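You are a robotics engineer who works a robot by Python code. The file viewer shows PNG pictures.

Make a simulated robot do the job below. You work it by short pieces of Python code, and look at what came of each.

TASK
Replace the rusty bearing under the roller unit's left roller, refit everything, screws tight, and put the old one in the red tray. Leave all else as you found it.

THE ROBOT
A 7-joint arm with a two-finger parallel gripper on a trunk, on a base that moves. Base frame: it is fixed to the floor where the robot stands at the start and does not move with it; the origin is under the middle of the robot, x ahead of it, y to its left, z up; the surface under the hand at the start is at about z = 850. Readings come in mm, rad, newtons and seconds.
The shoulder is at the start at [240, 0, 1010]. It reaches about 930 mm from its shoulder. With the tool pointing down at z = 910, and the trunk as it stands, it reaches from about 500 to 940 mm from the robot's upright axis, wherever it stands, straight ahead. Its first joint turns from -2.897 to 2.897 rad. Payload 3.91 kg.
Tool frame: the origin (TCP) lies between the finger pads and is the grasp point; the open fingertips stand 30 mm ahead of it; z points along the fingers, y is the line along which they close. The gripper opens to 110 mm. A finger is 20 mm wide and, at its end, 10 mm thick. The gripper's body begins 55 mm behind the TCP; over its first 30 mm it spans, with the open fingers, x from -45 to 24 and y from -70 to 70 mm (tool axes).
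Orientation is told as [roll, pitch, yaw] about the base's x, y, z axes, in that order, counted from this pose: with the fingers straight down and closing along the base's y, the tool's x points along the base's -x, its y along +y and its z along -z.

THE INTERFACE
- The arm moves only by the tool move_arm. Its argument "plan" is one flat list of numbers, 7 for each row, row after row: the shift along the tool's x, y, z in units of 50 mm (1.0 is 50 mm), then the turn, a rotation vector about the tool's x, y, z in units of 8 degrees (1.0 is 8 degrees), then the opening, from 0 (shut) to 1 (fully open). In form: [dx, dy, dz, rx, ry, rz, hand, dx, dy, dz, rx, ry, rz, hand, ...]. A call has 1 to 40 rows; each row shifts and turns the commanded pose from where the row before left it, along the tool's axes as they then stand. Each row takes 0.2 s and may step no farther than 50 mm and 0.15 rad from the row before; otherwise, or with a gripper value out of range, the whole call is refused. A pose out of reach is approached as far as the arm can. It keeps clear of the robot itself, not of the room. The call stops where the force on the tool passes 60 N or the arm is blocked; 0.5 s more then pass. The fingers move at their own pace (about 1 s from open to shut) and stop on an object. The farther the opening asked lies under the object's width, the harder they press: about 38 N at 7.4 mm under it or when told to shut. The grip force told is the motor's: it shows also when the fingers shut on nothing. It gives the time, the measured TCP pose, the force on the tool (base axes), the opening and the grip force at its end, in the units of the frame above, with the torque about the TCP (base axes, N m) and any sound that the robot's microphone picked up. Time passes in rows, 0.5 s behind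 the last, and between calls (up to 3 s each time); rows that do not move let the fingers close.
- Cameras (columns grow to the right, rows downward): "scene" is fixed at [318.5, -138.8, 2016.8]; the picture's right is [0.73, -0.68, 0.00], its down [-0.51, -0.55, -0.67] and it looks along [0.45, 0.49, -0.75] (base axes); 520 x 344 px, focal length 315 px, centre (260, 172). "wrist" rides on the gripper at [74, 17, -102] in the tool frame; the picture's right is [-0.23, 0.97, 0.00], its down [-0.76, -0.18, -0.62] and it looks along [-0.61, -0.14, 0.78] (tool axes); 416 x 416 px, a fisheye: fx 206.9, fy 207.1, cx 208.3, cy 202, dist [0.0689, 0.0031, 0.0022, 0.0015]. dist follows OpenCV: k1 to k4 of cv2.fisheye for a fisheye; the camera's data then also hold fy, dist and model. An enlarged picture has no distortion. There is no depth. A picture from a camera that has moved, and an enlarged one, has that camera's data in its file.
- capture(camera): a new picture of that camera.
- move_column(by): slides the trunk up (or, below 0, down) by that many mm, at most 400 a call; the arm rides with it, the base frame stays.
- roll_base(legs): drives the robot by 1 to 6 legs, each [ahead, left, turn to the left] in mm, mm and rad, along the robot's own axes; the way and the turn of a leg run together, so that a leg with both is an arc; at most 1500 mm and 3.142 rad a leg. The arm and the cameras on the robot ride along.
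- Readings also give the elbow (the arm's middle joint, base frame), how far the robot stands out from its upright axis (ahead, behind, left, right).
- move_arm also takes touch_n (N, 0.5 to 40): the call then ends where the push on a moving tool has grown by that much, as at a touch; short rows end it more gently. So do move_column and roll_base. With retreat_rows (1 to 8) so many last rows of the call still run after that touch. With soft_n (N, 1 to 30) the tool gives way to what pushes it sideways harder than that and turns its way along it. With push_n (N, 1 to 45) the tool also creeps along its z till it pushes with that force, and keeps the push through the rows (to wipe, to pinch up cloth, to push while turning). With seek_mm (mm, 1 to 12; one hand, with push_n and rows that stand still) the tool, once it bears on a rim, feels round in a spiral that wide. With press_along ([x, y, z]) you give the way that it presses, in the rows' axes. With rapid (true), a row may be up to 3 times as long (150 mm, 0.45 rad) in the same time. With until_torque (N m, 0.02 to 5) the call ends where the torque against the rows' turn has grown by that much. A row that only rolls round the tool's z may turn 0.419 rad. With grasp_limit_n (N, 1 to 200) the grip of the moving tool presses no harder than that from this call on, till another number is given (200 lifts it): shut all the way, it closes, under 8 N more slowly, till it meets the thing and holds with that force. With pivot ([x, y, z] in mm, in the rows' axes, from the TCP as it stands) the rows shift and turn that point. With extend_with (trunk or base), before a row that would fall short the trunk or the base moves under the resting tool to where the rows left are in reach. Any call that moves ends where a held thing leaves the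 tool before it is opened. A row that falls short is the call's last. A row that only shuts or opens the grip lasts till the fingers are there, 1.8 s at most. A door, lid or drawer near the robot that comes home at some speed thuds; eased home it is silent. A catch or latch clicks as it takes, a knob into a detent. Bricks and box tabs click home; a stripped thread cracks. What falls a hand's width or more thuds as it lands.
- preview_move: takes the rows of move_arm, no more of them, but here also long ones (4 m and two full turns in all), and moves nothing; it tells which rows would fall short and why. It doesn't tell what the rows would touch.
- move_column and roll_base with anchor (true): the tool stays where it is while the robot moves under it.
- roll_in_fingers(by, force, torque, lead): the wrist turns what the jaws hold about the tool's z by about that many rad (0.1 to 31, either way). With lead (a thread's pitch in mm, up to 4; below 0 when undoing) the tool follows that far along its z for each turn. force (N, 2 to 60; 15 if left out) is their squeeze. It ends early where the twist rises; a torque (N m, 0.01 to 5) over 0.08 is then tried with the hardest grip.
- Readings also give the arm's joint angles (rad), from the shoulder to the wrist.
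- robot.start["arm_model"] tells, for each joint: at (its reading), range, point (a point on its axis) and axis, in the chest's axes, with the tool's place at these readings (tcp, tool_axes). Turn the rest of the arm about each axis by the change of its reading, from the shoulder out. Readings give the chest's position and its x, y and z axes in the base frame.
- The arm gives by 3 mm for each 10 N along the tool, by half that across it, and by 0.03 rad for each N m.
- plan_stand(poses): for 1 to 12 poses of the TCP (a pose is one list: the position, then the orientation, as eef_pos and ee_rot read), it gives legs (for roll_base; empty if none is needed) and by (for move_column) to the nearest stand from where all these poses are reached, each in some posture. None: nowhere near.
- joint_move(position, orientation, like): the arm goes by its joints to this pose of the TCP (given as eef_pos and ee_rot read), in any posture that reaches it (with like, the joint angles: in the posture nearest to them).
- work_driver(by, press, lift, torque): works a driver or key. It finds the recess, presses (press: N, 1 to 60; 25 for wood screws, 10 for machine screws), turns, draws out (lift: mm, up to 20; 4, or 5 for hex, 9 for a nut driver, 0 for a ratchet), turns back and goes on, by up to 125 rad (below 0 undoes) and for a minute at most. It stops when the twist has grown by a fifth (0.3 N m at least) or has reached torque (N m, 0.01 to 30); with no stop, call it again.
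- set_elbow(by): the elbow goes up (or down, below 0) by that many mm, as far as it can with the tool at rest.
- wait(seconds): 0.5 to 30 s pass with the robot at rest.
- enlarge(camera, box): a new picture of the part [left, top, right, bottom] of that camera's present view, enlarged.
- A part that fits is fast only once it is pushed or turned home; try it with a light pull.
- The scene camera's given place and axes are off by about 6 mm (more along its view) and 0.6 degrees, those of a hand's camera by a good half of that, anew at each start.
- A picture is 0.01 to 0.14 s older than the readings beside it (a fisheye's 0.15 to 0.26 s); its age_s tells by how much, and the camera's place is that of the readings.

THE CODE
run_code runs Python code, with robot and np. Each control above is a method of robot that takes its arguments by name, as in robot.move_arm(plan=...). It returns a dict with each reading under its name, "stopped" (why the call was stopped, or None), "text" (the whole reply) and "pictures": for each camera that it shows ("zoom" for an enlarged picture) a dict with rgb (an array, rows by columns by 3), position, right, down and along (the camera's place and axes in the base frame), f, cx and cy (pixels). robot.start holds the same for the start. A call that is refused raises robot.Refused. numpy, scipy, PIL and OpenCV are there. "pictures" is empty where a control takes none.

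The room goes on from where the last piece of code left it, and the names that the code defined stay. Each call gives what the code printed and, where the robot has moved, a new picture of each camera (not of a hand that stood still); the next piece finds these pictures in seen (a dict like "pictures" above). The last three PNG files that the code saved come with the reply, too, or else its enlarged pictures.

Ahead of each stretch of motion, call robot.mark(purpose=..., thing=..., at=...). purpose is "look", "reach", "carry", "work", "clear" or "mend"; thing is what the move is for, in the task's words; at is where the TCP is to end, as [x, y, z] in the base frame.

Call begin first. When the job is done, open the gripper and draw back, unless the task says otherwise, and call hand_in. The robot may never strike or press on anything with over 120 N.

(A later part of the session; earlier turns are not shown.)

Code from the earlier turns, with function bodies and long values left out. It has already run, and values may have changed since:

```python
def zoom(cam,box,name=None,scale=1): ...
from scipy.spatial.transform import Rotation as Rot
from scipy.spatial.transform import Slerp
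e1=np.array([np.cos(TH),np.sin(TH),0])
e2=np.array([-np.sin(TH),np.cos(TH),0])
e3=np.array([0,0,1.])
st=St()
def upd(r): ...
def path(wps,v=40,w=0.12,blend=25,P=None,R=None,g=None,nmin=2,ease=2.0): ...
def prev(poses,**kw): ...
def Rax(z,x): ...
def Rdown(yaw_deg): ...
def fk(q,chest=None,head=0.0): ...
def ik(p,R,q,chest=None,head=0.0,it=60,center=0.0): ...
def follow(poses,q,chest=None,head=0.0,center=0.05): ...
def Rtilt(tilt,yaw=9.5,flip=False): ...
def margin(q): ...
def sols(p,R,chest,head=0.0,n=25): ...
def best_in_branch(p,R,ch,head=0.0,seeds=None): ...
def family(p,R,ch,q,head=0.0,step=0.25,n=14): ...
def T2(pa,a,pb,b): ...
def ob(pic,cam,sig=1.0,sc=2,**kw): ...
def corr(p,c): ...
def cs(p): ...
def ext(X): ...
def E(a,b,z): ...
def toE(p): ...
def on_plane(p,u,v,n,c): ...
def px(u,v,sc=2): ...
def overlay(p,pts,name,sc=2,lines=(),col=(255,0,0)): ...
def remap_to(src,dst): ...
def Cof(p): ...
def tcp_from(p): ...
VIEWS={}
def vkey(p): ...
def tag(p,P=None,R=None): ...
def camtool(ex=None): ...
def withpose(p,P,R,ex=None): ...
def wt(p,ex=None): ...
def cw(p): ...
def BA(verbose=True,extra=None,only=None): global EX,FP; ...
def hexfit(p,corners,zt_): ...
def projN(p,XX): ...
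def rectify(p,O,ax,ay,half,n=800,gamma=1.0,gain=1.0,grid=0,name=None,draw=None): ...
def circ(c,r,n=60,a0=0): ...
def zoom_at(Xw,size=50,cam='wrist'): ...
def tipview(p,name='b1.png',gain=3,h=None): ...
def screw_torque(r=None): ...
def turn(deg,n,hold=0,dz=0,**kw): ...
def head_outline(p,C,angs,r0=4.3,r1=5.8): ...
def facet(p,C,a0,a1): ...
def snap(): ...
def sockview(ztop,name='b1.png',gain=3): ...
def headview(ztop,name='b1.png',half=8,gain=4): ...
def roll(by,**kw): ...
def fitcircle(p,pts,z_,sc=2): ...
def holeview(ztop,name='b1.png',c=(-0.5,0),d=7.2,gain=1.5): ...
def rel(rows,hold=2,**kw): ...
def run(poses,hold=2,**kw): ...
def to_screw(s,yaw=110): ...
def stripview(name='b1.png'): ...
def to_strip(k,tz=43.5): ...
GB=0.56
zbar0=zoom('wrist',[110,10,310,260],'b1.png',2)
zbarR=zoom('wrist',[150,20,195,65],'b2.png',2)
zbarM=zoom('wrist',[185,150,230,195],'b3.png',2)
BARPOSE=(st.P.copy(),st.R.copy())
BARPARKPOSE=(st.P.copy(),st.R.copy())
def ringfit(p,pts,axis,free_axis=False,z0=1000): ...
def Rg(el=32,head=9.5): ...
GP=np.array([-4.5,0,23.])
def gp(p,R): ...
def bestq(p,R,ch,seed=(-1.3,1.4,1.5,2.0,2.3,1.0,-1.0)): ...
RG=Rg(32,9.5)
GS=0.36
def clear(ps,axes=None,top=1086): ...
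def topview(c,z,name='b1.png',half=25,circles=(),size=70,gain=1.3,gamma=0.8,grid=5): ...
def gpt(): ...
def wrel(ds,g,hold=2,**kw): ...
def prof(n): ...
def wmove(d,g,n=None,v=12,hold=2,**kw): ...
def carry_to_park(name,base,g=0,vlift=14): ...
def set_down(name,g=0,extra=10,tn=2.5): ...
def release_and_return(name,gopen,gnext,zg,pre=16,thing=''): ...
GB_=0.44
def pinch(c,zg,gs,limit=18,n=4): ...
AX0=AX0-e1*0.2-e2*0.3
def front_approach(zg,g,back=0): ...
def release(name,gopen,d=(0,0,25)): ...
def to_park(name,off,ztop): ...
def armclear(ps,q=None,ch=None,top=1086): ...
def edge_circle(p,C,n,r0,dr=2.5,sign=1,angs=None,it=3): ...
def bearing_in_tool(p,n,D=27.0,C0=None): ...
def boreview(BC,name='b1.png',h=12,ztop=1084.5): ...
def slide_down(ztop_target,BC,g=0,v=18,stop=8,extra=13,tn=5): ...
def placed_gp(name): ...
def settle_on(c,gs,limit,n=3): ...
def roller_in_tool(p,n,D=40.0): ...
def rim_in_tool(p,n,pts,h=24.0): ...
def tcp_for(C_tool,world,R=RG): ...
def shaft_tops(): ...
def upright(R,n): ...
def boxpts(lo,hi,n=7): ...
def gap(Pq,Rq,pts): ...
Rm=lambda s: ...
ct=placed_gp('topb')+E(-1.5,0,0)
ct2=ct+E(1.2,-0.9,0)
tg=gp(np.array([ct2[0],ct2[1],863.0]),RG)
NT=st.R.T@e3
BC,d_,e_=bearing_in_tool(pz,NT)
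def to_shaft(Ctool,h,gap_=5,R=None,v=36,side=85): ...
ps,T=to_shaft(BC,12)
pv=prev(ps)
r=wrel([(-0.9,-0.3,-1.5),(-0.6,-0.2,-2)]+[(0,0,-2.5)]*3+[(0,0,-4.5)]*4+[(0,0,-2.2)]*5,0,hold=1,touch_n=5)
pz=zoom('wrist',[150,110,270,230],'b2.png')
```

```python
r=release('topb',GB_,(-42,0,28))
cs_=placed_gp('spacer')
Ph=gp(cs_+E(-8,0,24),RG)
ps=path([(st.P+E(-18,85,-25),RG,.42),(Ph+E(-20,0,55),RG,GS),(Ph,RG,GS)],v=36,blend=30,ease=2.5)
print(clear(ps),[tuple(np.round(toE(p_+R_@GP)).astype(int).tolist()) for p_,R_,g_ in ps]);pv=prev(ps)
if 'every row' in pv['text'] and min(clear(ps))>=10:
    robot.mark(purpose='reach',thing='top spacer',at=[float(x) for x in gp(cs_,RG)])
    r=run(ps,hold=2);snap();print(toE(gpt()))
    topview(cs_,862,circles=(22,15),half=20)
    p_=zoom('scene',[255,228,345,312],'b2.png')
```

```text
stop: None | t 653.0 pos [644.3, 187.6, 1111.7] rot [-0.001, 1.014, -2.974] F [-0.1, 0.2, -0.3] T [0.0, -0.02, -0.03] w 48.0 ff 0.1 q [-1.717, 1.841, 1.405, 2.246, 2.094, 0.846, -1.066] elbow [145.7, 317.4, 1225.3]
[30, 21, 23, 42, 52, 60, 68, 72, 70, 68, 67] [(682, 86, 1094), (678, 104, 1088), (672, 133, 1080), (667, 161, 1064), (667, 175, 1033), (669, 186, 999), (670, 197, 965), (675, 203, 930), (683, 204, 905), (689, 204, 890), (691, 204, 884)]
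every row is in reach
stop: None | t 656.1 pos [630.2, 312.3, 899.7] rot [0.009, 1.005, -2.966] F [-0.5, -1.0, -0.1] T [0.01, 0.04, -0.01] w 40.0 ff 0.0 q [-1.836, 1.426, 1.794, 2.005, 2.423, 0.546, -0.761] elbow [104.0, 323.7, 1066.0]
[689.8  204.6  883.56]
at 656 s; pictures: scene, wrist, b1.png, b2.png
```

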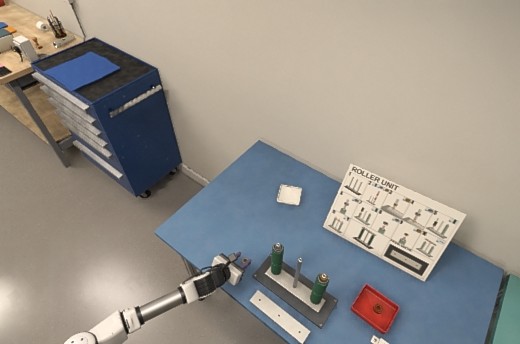

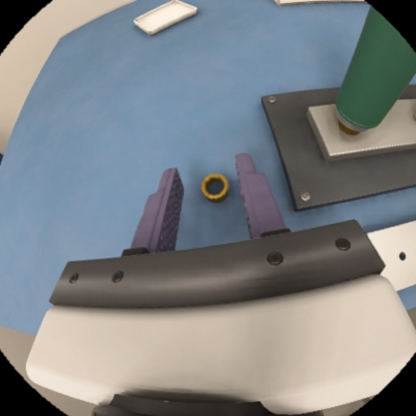

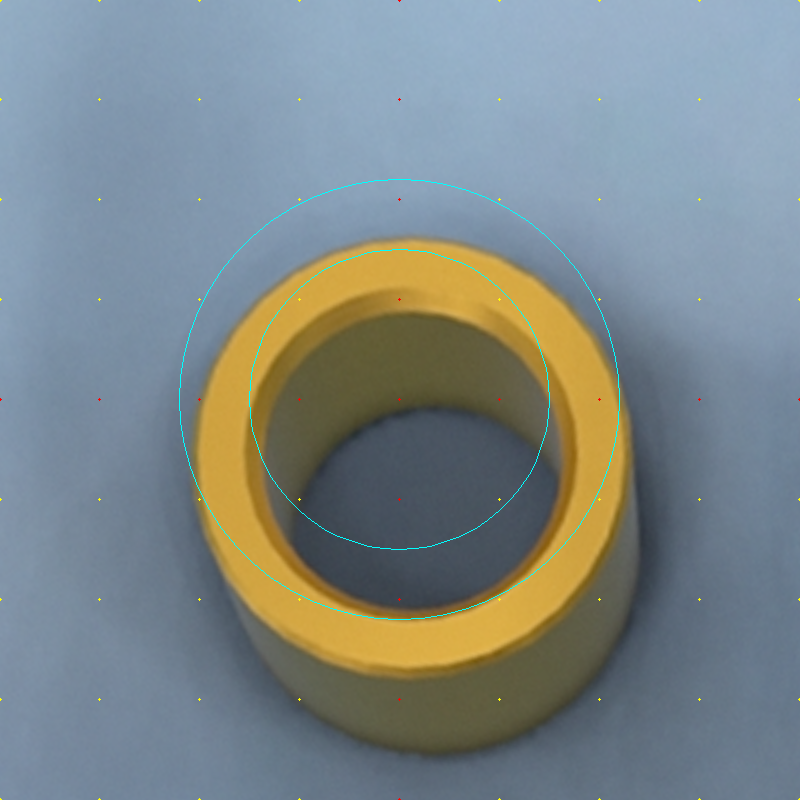

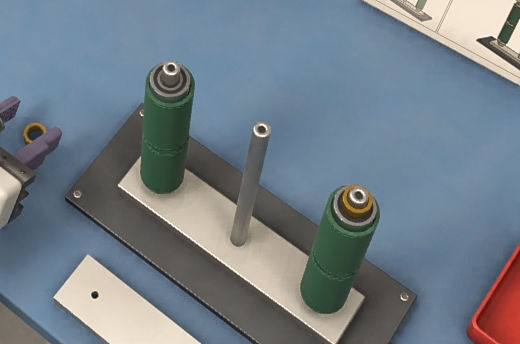

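```python
cs2=cs_+E(-2.8,-0.6,0)
tg=gp(np.array([cs2[0],cs2[1],861.3]),RG)
ps=path([(tg,RG,.32)],v=9,ease=1.5)
ps=ps+[(tg,RG,.32),(tg,RG,0),(tg,RG,0)]
r=run(ps,hold=4,grasp_limit_n=20);snap();print(toE(gpt()),np.round(Rot.from_matrix(RG.T@st.R).as_rotvec(degrees=True),2),r.get('mean force'))
NT=st.R.T@e3
pz=zoom('wrist',[170,145,250,225],'b2.png')
topview(gpt(),862,circles=(22,15),half=20)
```

```text
stop: None | t 659.6 pos [636.2, 313.3, 878.1] rot [-0.002, 1.014, -2.984] F [0.4, -0.3, 0.4] T [0.0, 0.0, 0.01] w 20.9 ff 17.6 q [-1.822, 1.37, 1.813, 1.967, 2.473, 0.531, -0.742] elbow [110.3, 319.4, 1045.9]
[696.31 204.13 862.11] [-0.24  0.05  0.27] [-0.03, -0.05, -0.02]
at 660 s; pictures: scene, wrist, b2.png, b1.png
```

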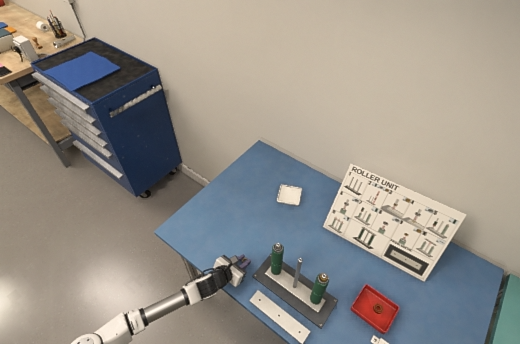

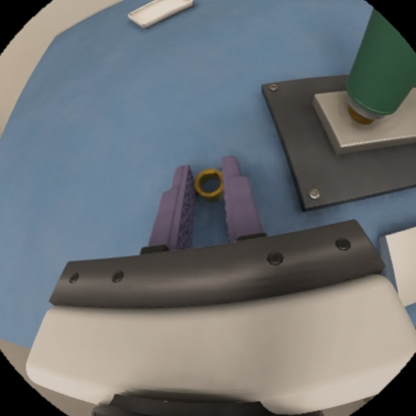

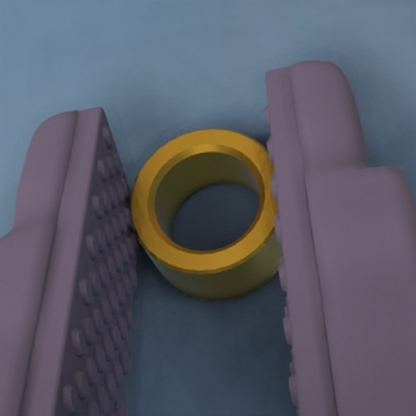

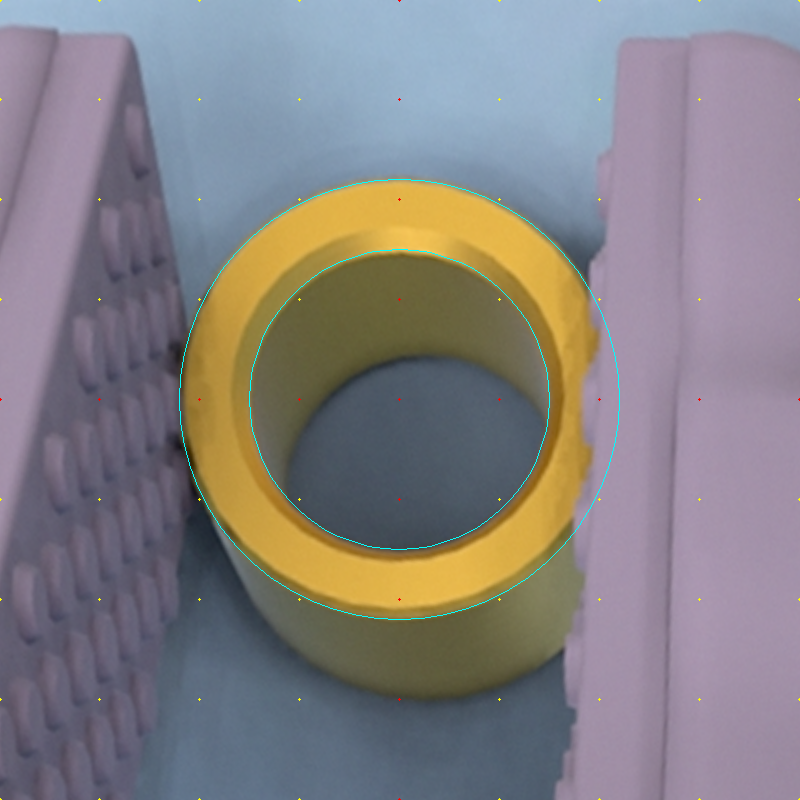

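```python
g_=gpt();SC=st.R.T@(np.array([g_[0],g_[1],862.0])+E(0.2,0.1,0)-st.P);print(SC)
ps,T=to_shaft(SC,12,side=70)
print(clear(ps),[tuple(np.round(toE(p_+R_@SC)).astype(int).tolist()) for p_,R_,g_ in ps]);pv=prev(ps)
if 'every row' in pv['text'] and min(clear(ps))>=18:
    robot.mark(purpose='carry',thing='top spacer',at=[float(x) for x in T])
    r=run(ps,hold=3);snap()
    pz=zoom('wrist',[170,145,250,225],'b2.png');print(np.round(Rot.from_matrix(RG.T@st.R).as_rotvec(degrees=True),2))
    pb=boreview(SC)
```

```text
[-4.49 -0.1  23.23]
[66, 65, 65, 64, 58, 46, 33, 21, 18, 23, 22, 21, 21] [(696, 204, 869), (696, 204, 886), (695, 203, 913), (695, 202, 949), (697, 196, 985), (702, 185, 1020), (708, 173, 1054), (714, 160, 1089), (720, 139, 1113), (724, 111, 1118), (727, 87, 1113), (727, 82, 1107), (727, 80, 1102)]
every row is in reach
stop: None | t 662.9 pos [686.2, 195.7, 1116.4] rot [-0.004, 1.015, -2.977] F [0.0, -0.8, -0.4] T [0.0, 0.0, 0.03] w 20.9 ff 17.9 q [-1.607, 1.854, 1.433, 2.114, 2.079, 0.84, -1.033] elbow [186.7, 317.6, 1229.1]
[0.19 0.11 0.09]
ring top [ 726.35   79.9  1101.55] gap to shaft top 5.1
at 663 s; pictures: scene, wrist, b2.png, b1.png
```

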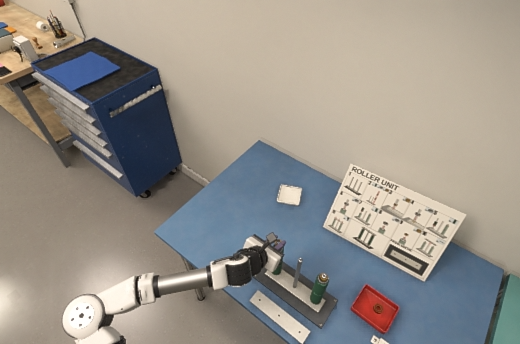

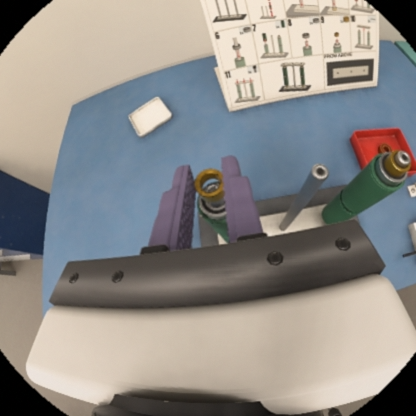

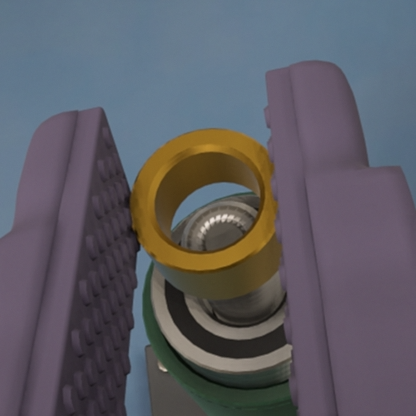

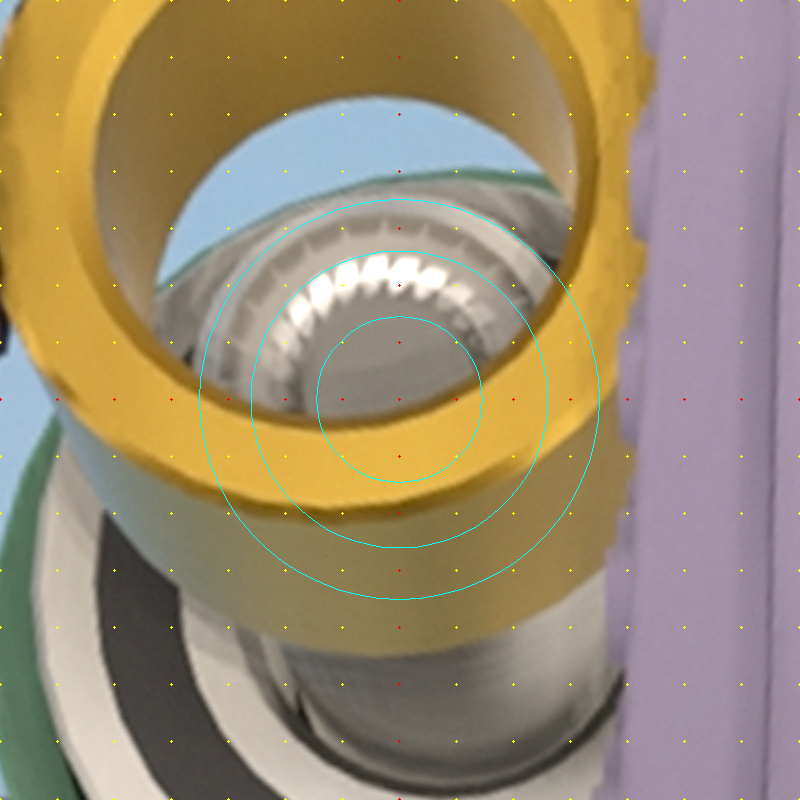

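```python
robot.mark(purpose='carry',thing='top spacer',at=[float(x) for x in st.P+E(0.4,0.2,-22)])
r=wrel([(0.2,0.1,-2),(0.2,0.1,-2.5)]+[(0,0,-3)]*4+[(0,0,-2.2)]*5,0,hold=1,touch_n=4);snap();print(toE(st.P+st.R@SC))
pz=zoom('wrist',[170,145,250,225],'b2.png')
```

```text
stop: stopped in row 4: the force on the tool changed by as much as was asked; the commanded pose now lies on the row's line, as far along as the tool got | t 664.3 pos [686.2, 194.2, 1112.0] rot [-0.004, 1.015, -2.977] F [0.5, 1.1, 0.3] T [0.03, -0.01, 0.03] w 20.9 ff 18.3 q [-1.602, 1.843, 1.442, 2.117, 2.096, 0.841, -1.04] elbow [186.0, 318.0, 1223.8]
[ 726.74   78.85 1096.41]
at 664 s; pictures: scene, wrist, b2.png
```

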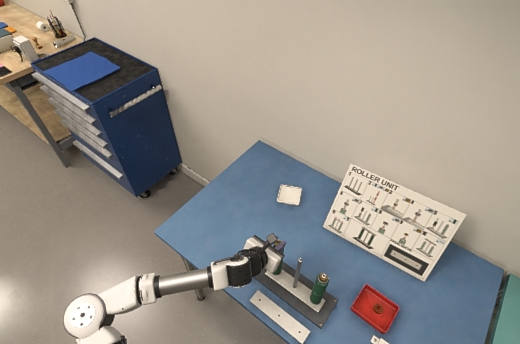

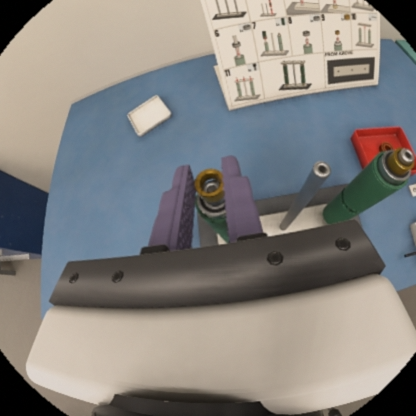

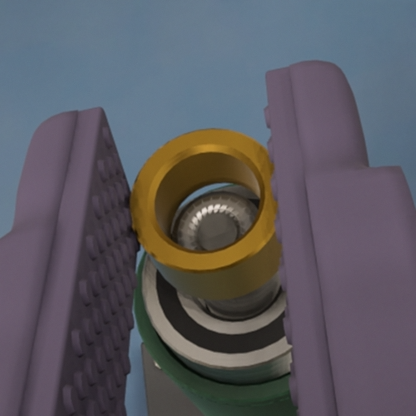

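```python
pb=boreview(SC)
```

```text
ring top [ 726.74   78.85 1096.41] gap to shaft top -0.1
at 664 s; pictures: b1.png
```

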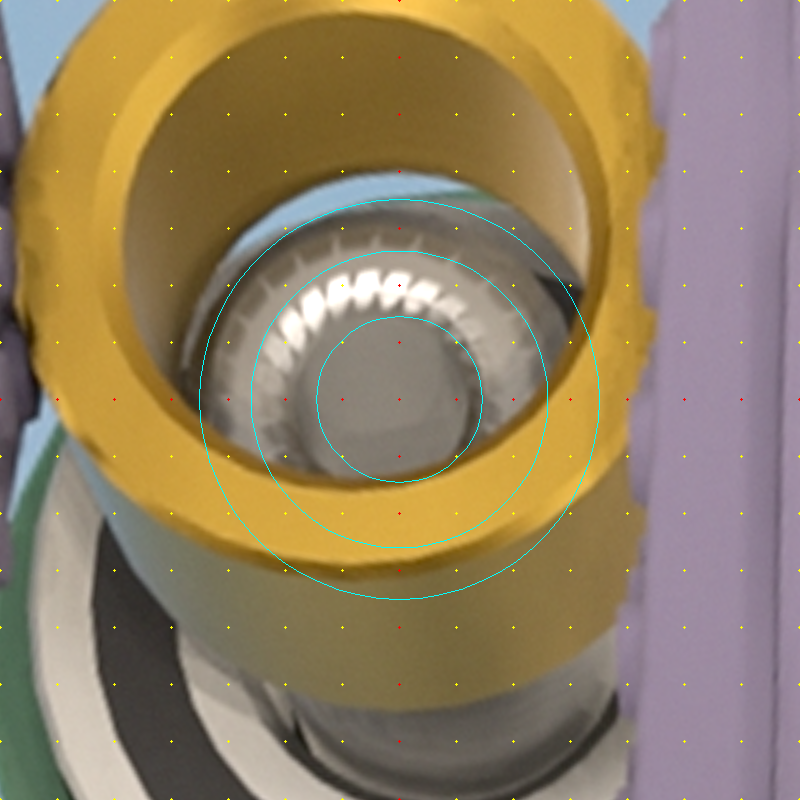

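```python
r=wrel([(0,0.9,-0.3),(0,0.1,-1.2),(0,0,-2)]+[(0,0,-3)]*3+[(0,0,-2.0)]*5,0,hold=1,touch_n=5);snap();print(toE(st.P+st.R@SC))
pz=zoom('wrist',[170,145,250,225],'b2.png')
```

```text
stop: stopped in row 11: the force on the tool changed by as much as was asked; the commanded pose now lies on the row's line, as far along as the tool got | t 666.9 pos [686.2, 196.3, 1094.9] rot [-0.003, 1.015, -2.975] F [-2.6, -2.3, 0.6] T [-0.04, 0.03, -0.02] w 20.9 ff 18.1 q [-1.602, 1.81, 1.468, 2.128, 2.143, 0.841, -1.052] elbow [185.9, 323.5, 1208.6]
[ 727.14   80.91 1079.6 ]
at 667 s; pictures: scene, wrist, b2.png
```

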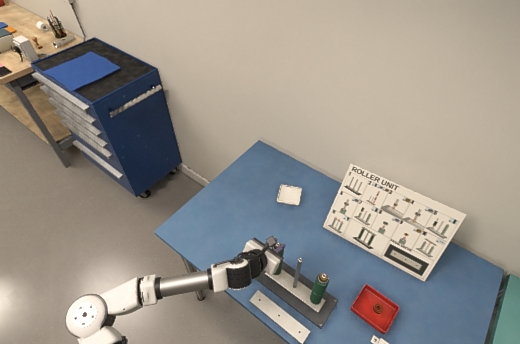

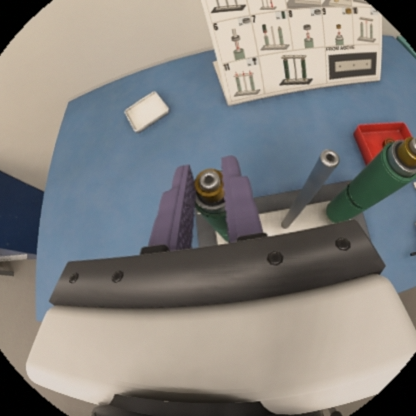

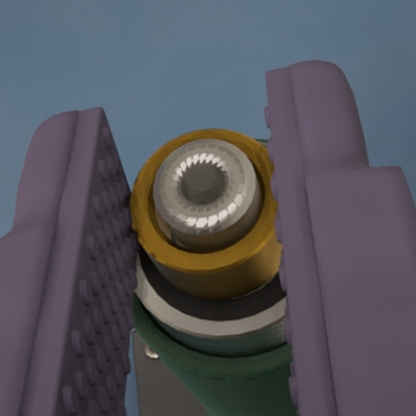

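```python
print(BARPARKPOSE,BARPOSE,GB)
PB,RB=BARPARKPOSE[0],BARPARKPOSE[1]
print(toE(PB),np.round(Rot.from_matrix(Rdown(99.5).T@RB).as_rotvec(degrees=True),2))
RBn=Rdown(99.5)
sl_=Slerp([0,1],Rot.from_matrix([RG,RBn]));Rm=lambda s:sl_([s]).as_matrix()[0]
Pr=st.P+E(-42,0,28)
a_=path([(Pr,st.R,GS)],g=GS,v=24,ease=1)
b_=path([(E(625,55,1105),Rm(.35),.45),(E(606,0,1020),Rm(.9),GB),(PB+E(0,0,70),RBn,GB),(PB+E(0,0,42),RBn,GB)],P=Pr,R=st.R,g=GS,v=36,w=.13,blend=30,ease=2)
print(len(b_),clear(b_),armclear(a_+b_));pv=prev(a_+b_)
```

```text
(array([607.35,  82.7 , 880.88]), array([[ 0.16, -0.99,  0.01],
       [-0.99, -0.16, -0.  ],
       [ 0.  , -0.01, -1.  ]])) (array([ 718.74,  114.53, 1111.81]), array([[ 0.17, -0.99,  0.  ],
       [-0.99, -0.17, -0.  ],
       [ 0.  ,  0.  , -1.  ]])) 0.56
[612.67 -18.68 880.88] [0.31 0.08 0.4 ]
18 [39, 39, 35, 33, 33, 34, 39, 44, 51, 55, 53, 46, 34, 32, 33, 35, 35, 35] ([101, 122, 138, 144, 145, 148, 152, 156, 158, 158, 155, 151, 145, 140, 134, 125, 115, 106, 100, 95, 95, 95], array([-1.22,  1.75,  1.67,  1.96,  1.44,  1.41,  0.68]), np.float64(0.0), np.float64(0.32), array([ 317.88,  293.  , 1180.74]))
every row is in reach
at 667 s; pictures: scene, wrist
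```

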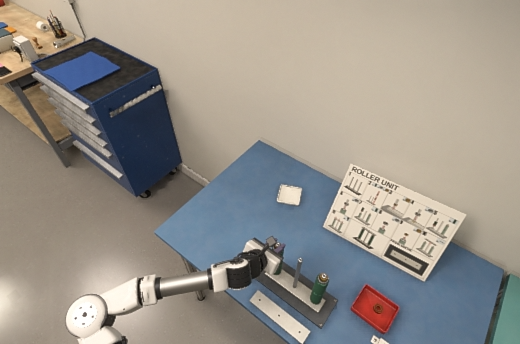

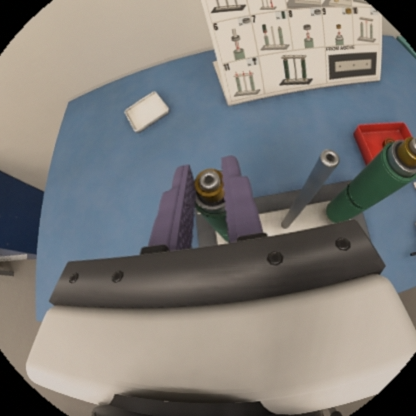

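```python
r=release('spacer',GS,(-42,0,28))
b_=path([(E(625,55,1105),Rm(.35),.45),(E(606,0,1020),Rm(.9),GB),(PB+E(0,0,70),RBn,GB),(PB+E(0,0,22),RBn,GB)],g=GS,v=36,w=.13,blend=30,ease=2.5)
pv=prev(b_);print(clear(b_))
if 'every row' in pv['text'] and min(clear(b_))>=20:
    robot.mark(purpose='reach',thing='top bar',at=[float(x) for x in PB])
    r=run(b_,hold=2,grasp_limit_n=200);snap();print(toE(st.P),np.round(Rot.from_matrix(RBn.T@st.R).as_rotvec(degrees=True),2))
    topview(PB,862.5,half=40,size=130,circles=(7,48.5))
    p_=zoom('scene',[255,228,345,312],'b2.png')
```

```text
stop: None | t 669.2 pos [645.7, 189.5, 1122.5] rot [-0.003, 1.015, -2.975] F [0.4, 0.2, 0.2] T [-0.03, 0.02, -0.01] w 40.2 ff 0.1 q [-1.717, 1.845, 1.368, 2.229, 2.049, 0.864, -1.03] elbow [147.5, 319.5, 1224.9]
every row is in reach
[38, 38, 35, 33, 33, 34, 37, 43, 49, 56, 53, 50, 36, 32, 33, 36, 35, 35, 35]
stop: None | t 673.4 pos [607.4, 81.2, 902.2] rot [0.001, -0.002, 1.735] F [0.7, -0.5, 0.6] T [0.02, 0.01, -0.03] w 62.1 ff 0.1 q [-1.203, 1.806, 1.765, 1.967, 1.421, 1.307, 0.682] elbow [321.9, 286.7, 1197.4]
[612.94 -20.07 903.68] [-0.06 -0.13  0.09]
at 673 s; pictures: scene, wrist, b1.png, b2.png
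```

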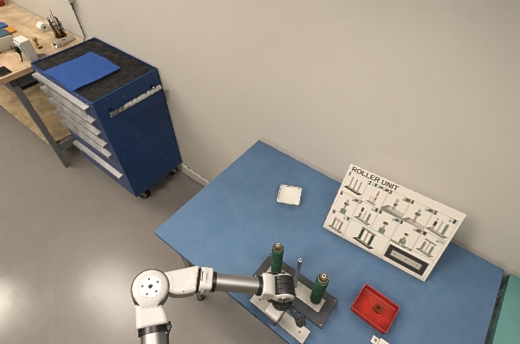

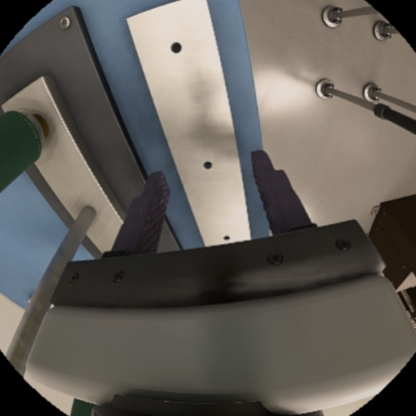

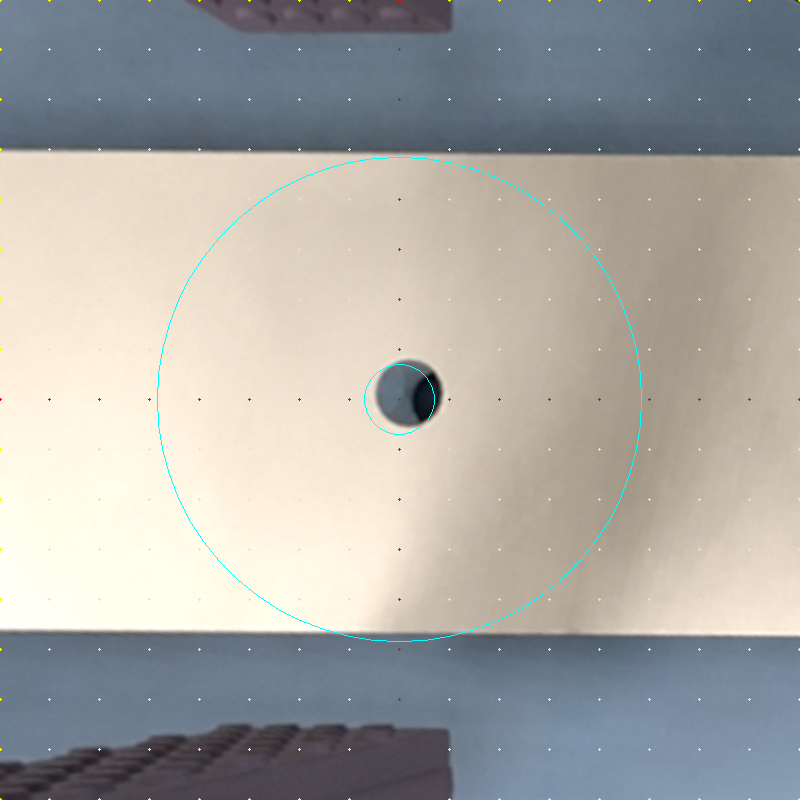

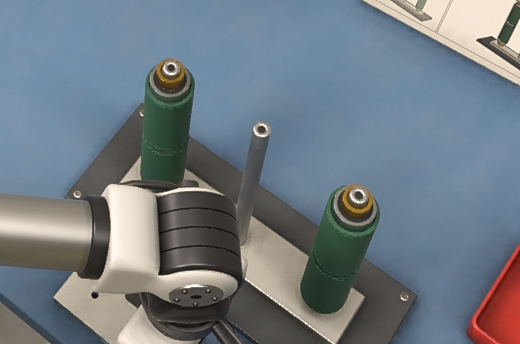

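```python
d_=np.array([0.35,0.4,881.5-st.P[2]])
r=wrel([d_*w_ for w_ in prof(4)]+[(0,0,0)]*3,[GB]*5+[.3,.3],hold=4);snap();print(toE(st.P),r.get('mean force'),np.round(Rot.from_matrix(RBn.T@st.R).as_rotvec(degrees=True),2))
zb=zoom('wrist',[110,10,310,260],'b1.png')
from PIL import Image
Image.fromarray(zbar0['rgb']).save('b2.png')
Image.fromarray(np.uint8(0.5*zb['rgb']+0.5*zbar0['rgb'])).resize((zb['rgb'].shape[1]*2,zb['rgb'].shape[0]*2),Image.LANCZOS).save('b3.png')
```

```text
stop: None | t 676.2 pos [607.8, 83.5, 881.0] rot [0.001, -0.002, 1.735] F [0.0, 0.9, 0.3] T [-0.1, 0.07, -0.02] w 47.8 ff 38.1 q [-1.194, 1.778, 1.805, 1.962, 1.463, 1.279, 0.677] elbow [327.7, 288.7, 1186.5]
[613.17 -18.24 881.5 ] [-0.06, 0.08, -0.01] [-0.11 -0.07  0.12]
at 676 s; pictures: scene, wrist, b1.png, b2.png, b3.png
```

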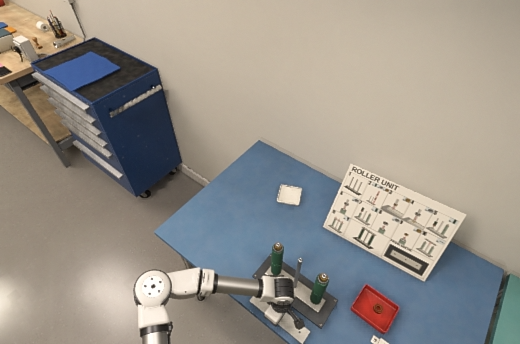

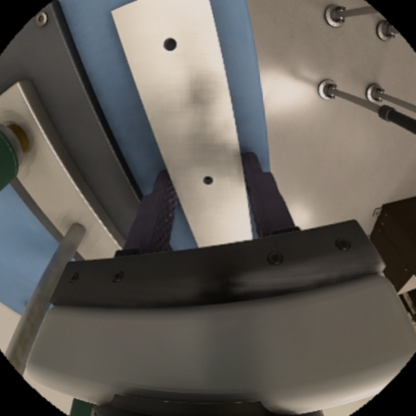

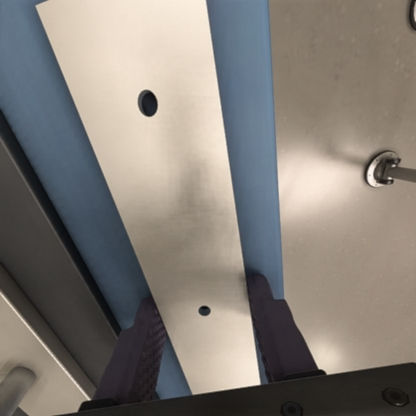

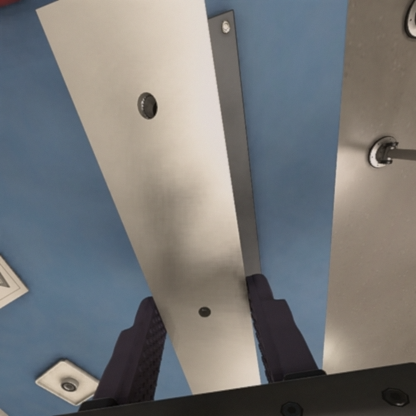

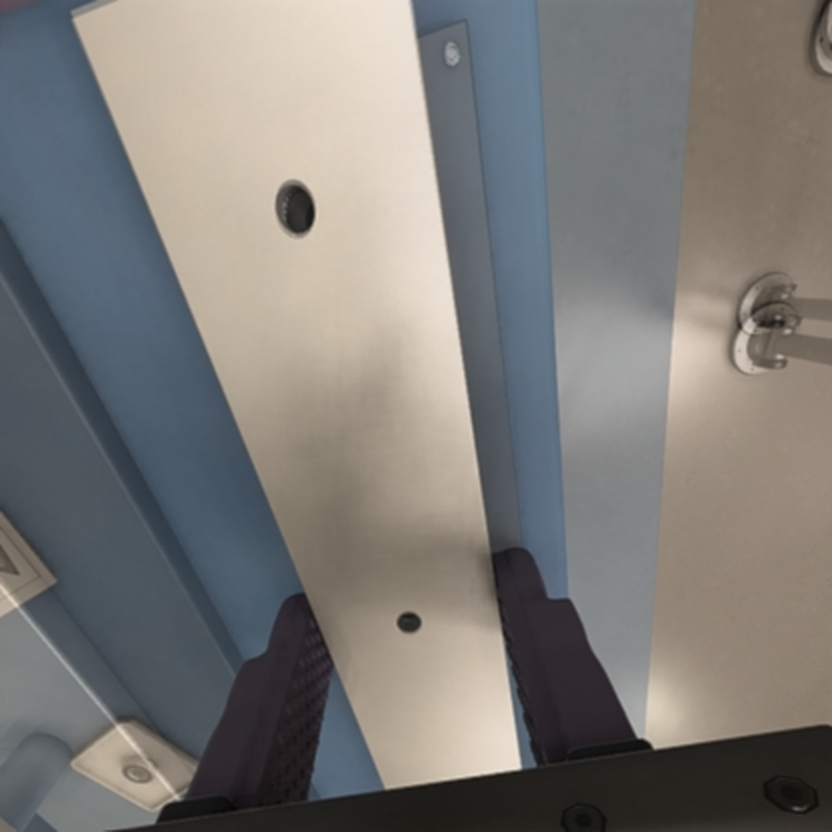

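```python
zR=zoom('wrist',[150,20,195,65],'b1.png');zM=zoom('wrist',[185,150,230,195],'b2.png')
nz=np.array([0,0,-1.])
def holes_tool(pR,pM,zt):
    o=[]
    for p_,c0 in ((pR,[85.4,0,zt]),(pM,[0,0,zt])):
        C_=np.array(c0,float)
        for k_ in range(2): C_,d_,e_=edge_circle(wt(p_),C_,nz,3.4,dr=1.5,sign=1)
        o.append(C_);print(np.round(C_,2),round(d_,2),round(e_,3))
    print('pitch',np.linalg.norm(o[0]-o[1]));return o
H0=holes_tool(zbarR,zbarM,18.5);H1=holes_tool(zR,zM,18.5);H1b=holes_tool(zR,zM,19.0)
Image.fromarray(np.hstack([zbarR['rgb'],zbarM['rgb']])).save('b3.png')
```

```text
[84.69  0.02 18.5 ] 6.89 0.024
[-0.69 -0.04 18.5 ] 6.84 0.02
pitch 85.38003439517836
[85.26  0.35 18.5 ] 6.89 0.021
[ 0.06  0.01 18.5 ] 6.81 0.024
pitch 85.20478394235907
[85.31  0.28 19.  ] 6.92 0.022
[-0.25 -0.06 19.  ] 6.84 0.027
pitch 85.56933883744438
at 676 s; pictures: b1.png, b2.png, b3.png
```

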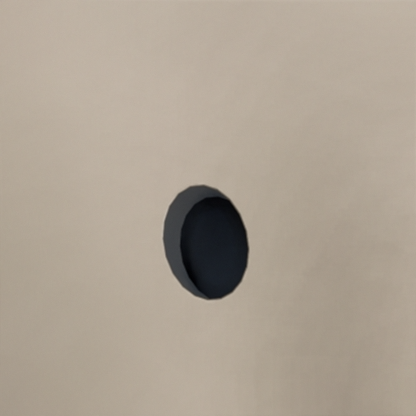

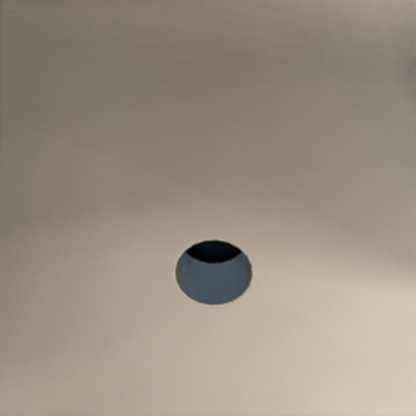

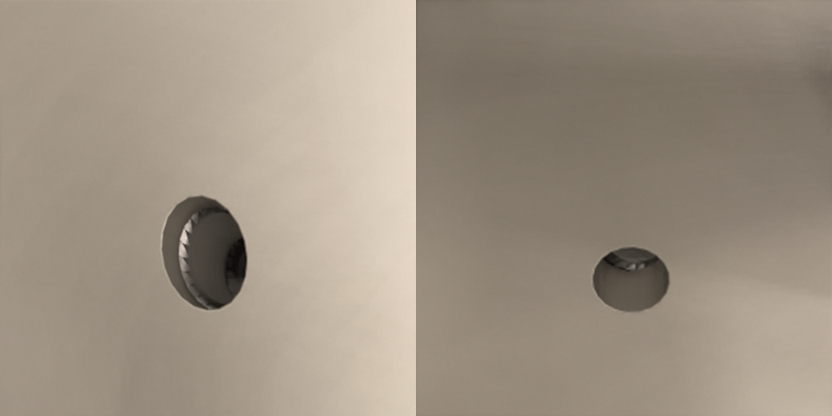

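```python
HM=np.array([-0.1,-0.02,18.75]);HR=np.array([85.28,0.31,18.75])
RBs=Rdown(99.75)
TB=tcp_for(HM,E(727.3,-5.7,1093.3),RBs);print(toE(TB),toE(TB+RBs@HR))
ps=path([(E(616,-16,1000),RBs,.3),(E(632,-10,1138),RBs,.3),(TB+E(0,0,27),RBs,.3),(TB+E(0,0,9),RBs,.3)],v=32,blend=40,ease=3)
print([tuple(np.round(toE(p_)).astype(int).tolist()) for p_,R_,g_ in ps],clear(ps));pv=prev(ps)
```

```text
[ 727.28   -5.8  1112.05] [ 727.34  -91.08 1093.3 ]
[(613, -18, 888), (614, -18, 902), (614, -17, 926), (615, -17, 958), (616, -16, 991), (619, -15, 1023), (622, -14, 1055), (626, -12, 1087), (632, -11, 1116), (649, -9, 1134), (677, -8, 1139), (713, -6, 1138), (726, -6, 1133), (727, -6, 1126), (727, -6, 1121)] [34, 34, 34, 34, 33, 30, 36, 41, 35, 26, 22, 22, 25, 23, 21]
every row is in reach
at 676 s; pictures: scene, wrist
```

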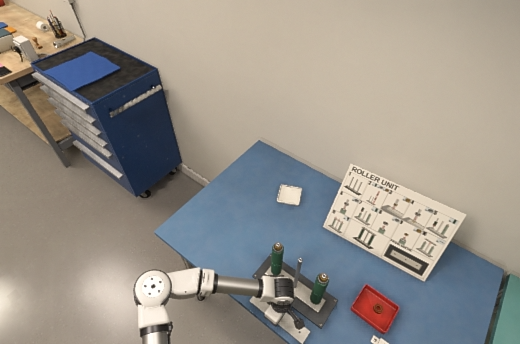

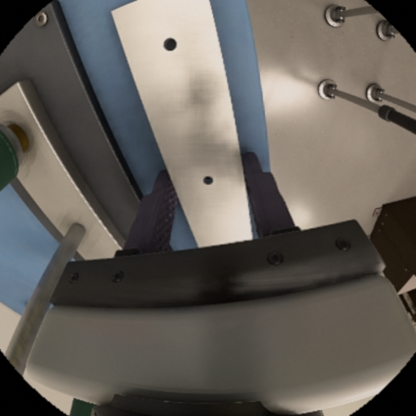

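```python
ps=path([(E(616,-16,1000),RBs,.3),(E(632,-10,1138),RBs,.3),(TB+E(0,0,27),RBs,.3),(TB+E(0,0,9),RBs,.3)],v=28,blend=40,ease=3.5)
robot.mark(purpose='carry',thing='top bar',at=[float(x) for x in TB])
r=run(ps,hold=3);snap();print(toE(st.P),np.round(Rot.from_matrix(RBs.T@st.R).as_rotvec(degrees=True),2),r.get('mean force'))
def barcheck():
    global zR,zM,H1
    zR=zoom('wrist',[150,20,195,65],'b1.png');zM=zoom('wrist',[185,150,230,195],'b2.png')
    H1=holes_tool(zR,zM,18.75);print([np.round(toE(st.P+st.R@h_),2) for h_ in H1])
    C_=st.P+st.R@H1[0];C_[2]=1084.5
    rectify(cw(zR),C_,-e2,e1,8,gain=2.2,gamma=0.7,grid=1,name='b3.png',draw=[circ((0,0),7),circ((0,0),3.9),circ((0,0),2.9)])
barcheck()
Pb_,Rb_=BARPOSE;print(vkey(zbarR) in VIEWS)
C_=Pb_+Rb_@H0[0];C_[2]=1084.5
rectify(cw(zbarR),C_,-e2,e1,8,gain=2.2,gamma=0.7,grid=1,name='b4.png',draw=[circ((0,0),7),circ((0,0),3.9),circ((0,0),2.9)])
```

```text
stop: None | t 680.3 pos [717.6, 113.2, 1121.1] rot [0.001, 0.002, 1.743] F [0.8, 1.0, -2.0] T [-0.01, 0.03, 0.01] w 47.8 ff 38.2 q [-0.97, 1.923, 1.459, 1.34, 1.248, 1.754, 0.976] elbow [381.3, 231.0, 1245.5]
[ 726.93   -5.86 1121.22] [-0.01  0.05 -0.07] [-0.11, 0.25, -3.47]
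[84.88  0.51 18.75] 6.67 0.021
[ 1.99  0.46 18.75] 6.66 0.021
pitch 82.88675381184396
[array([ 726.89,  -90.76, 1102.54]), array([ 726.47,   -7.87, 1102.47])]
True
at 680 s; pictures: scene, wrist, b2.png, b3.png, b4.png
```

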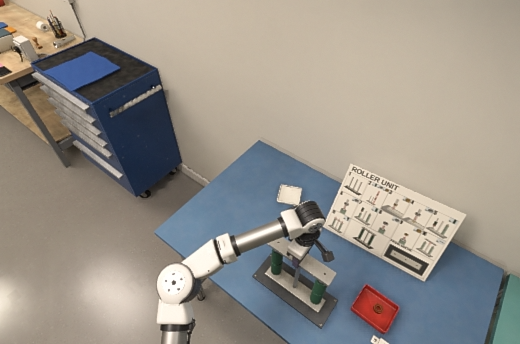

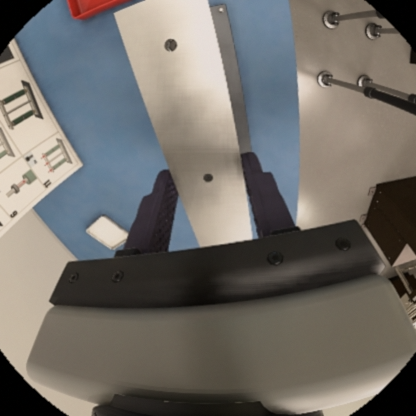

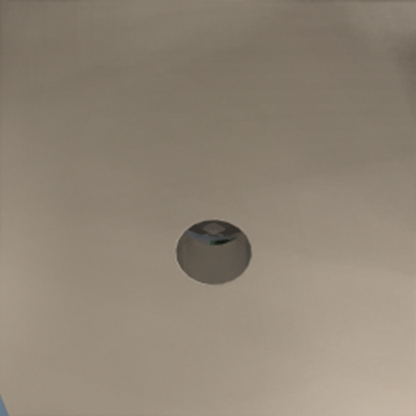

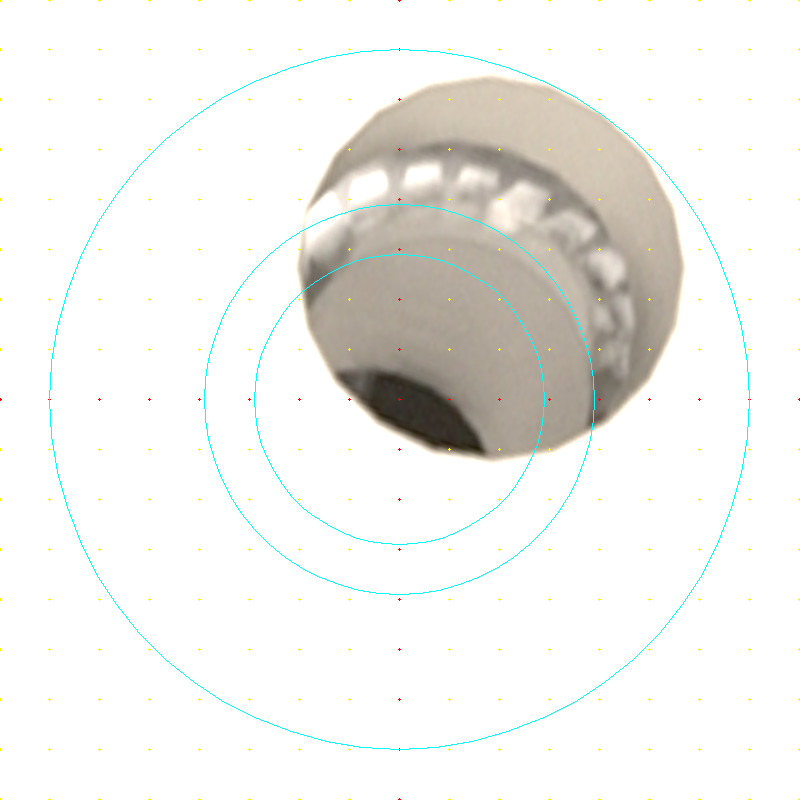

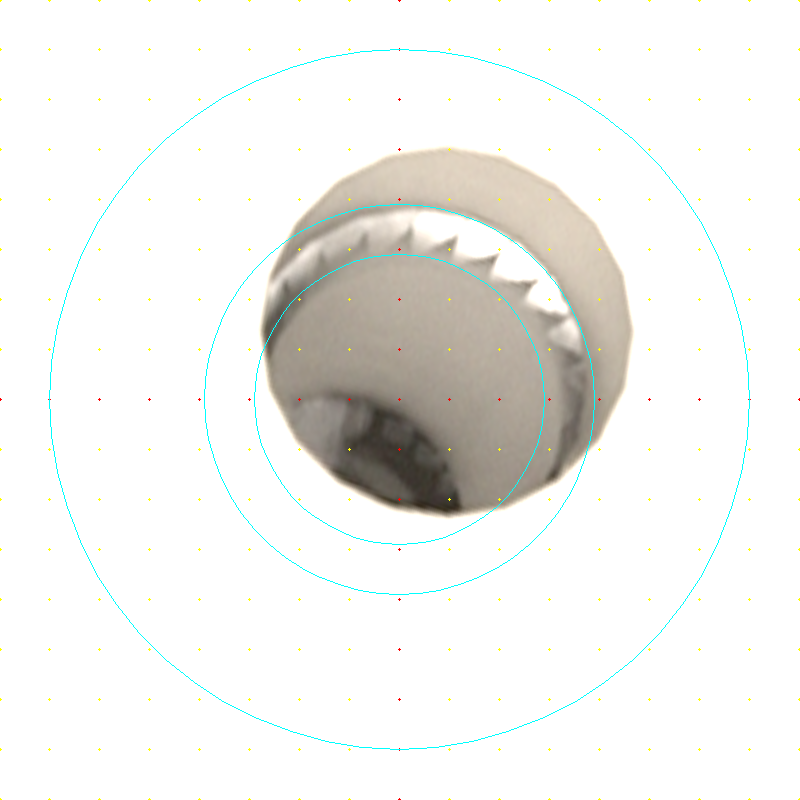

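```python
H1=holes_tool(zR,zM,22.3);W_=[toE(st.P+st.R@h_) for h_ in H1];print(W_)
ang=np.degrees(np.arctan2(W_[0][0]-W_[1][0],W_[1][1]-W_[0][1]));print('bar yaw off',ang)
dv=st.R.T@E(0.2,-0.3,-0.8)
rows_=[(dv[0],dv[1],dv[2],0,0,float(np.clip(ang*0.8,-.3,.3)),.3)]+[tuple(st.R.T@E(0,0,-1.6))+(0,0,0,.3)]*7
r=rel(rows_,hold=2,touch_n=7);snap();print(toE(st.P),r.get('mean force'))
zR=zoom('wrist',[150,20,195,65],'b1.png');zM=zoom('wrist',[185,150,230,195],'b2.png')
for z_ in (19,20.5,22):
    H1=holes_tool(zR,zM,z_);print([np.round(toE(st.P+st.R@h_),2) for h_ in H1])
```

```text
[85.23 -0.01 22.3 ] 6.87 0.024
[-0.15 -0.05 22.3 ] 6.87 0.023
pitch 85.38471387860194
[array([ 727.41,  -91.11, 1098.99]), array([ 726.98,   -5.73, 1098.92])]
bar yaw off 0.2923474576303058
stop: stopped in row 8: the force on the tool changed by as much as was asked; the commanded pose now lies on the row's line, as far along as the tool got | t 682.4 pos [718.6, 115.7, 1114.6] rot [-0.001, 0.008, 1.74] F [-0.4, -0.7, -2.2] T [0.0, 0.0, -0.01] w 47.8 ff 38.5 q [-0.974, 1.915, 1.459, 1.347, 1.251, 1.744, 0.976] elbow [383.3, 232.4, 1247.8]
[ 728.06   -4.45 1115.63] None
[84.91  0.45 19.  ] 6.68 0.025
[ 1.82  0.43 19.  ] 6.66 0.022
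pitch 83.08716716322535
[array([ 728.  ,  -89.49, 1097.24]), array([ 727.67,   -6.41, 1096.65])]
[85.06  0.22 20.5 ] 6.77 0.024
[ 0.92  0.2  20.5 ] 6.74 0.023
pitch 84.14537867209914
[array([ 728.23,  -89.66, 1095.74]), array([ 727.89,   -5.52, 1095.14])]
[85.21  0.01 22.  ] 6.86 0.022
[ 0.02 -0.02 22.  ] 6.83 0.023
pitch 85.18995711378898
[array([ 728.45,  -89.81, 1094.25]), array([ 728.11,   -4.62, 1093.64])]
at 682 s; pictures: scene, wrist, b1.png, b2.png
```

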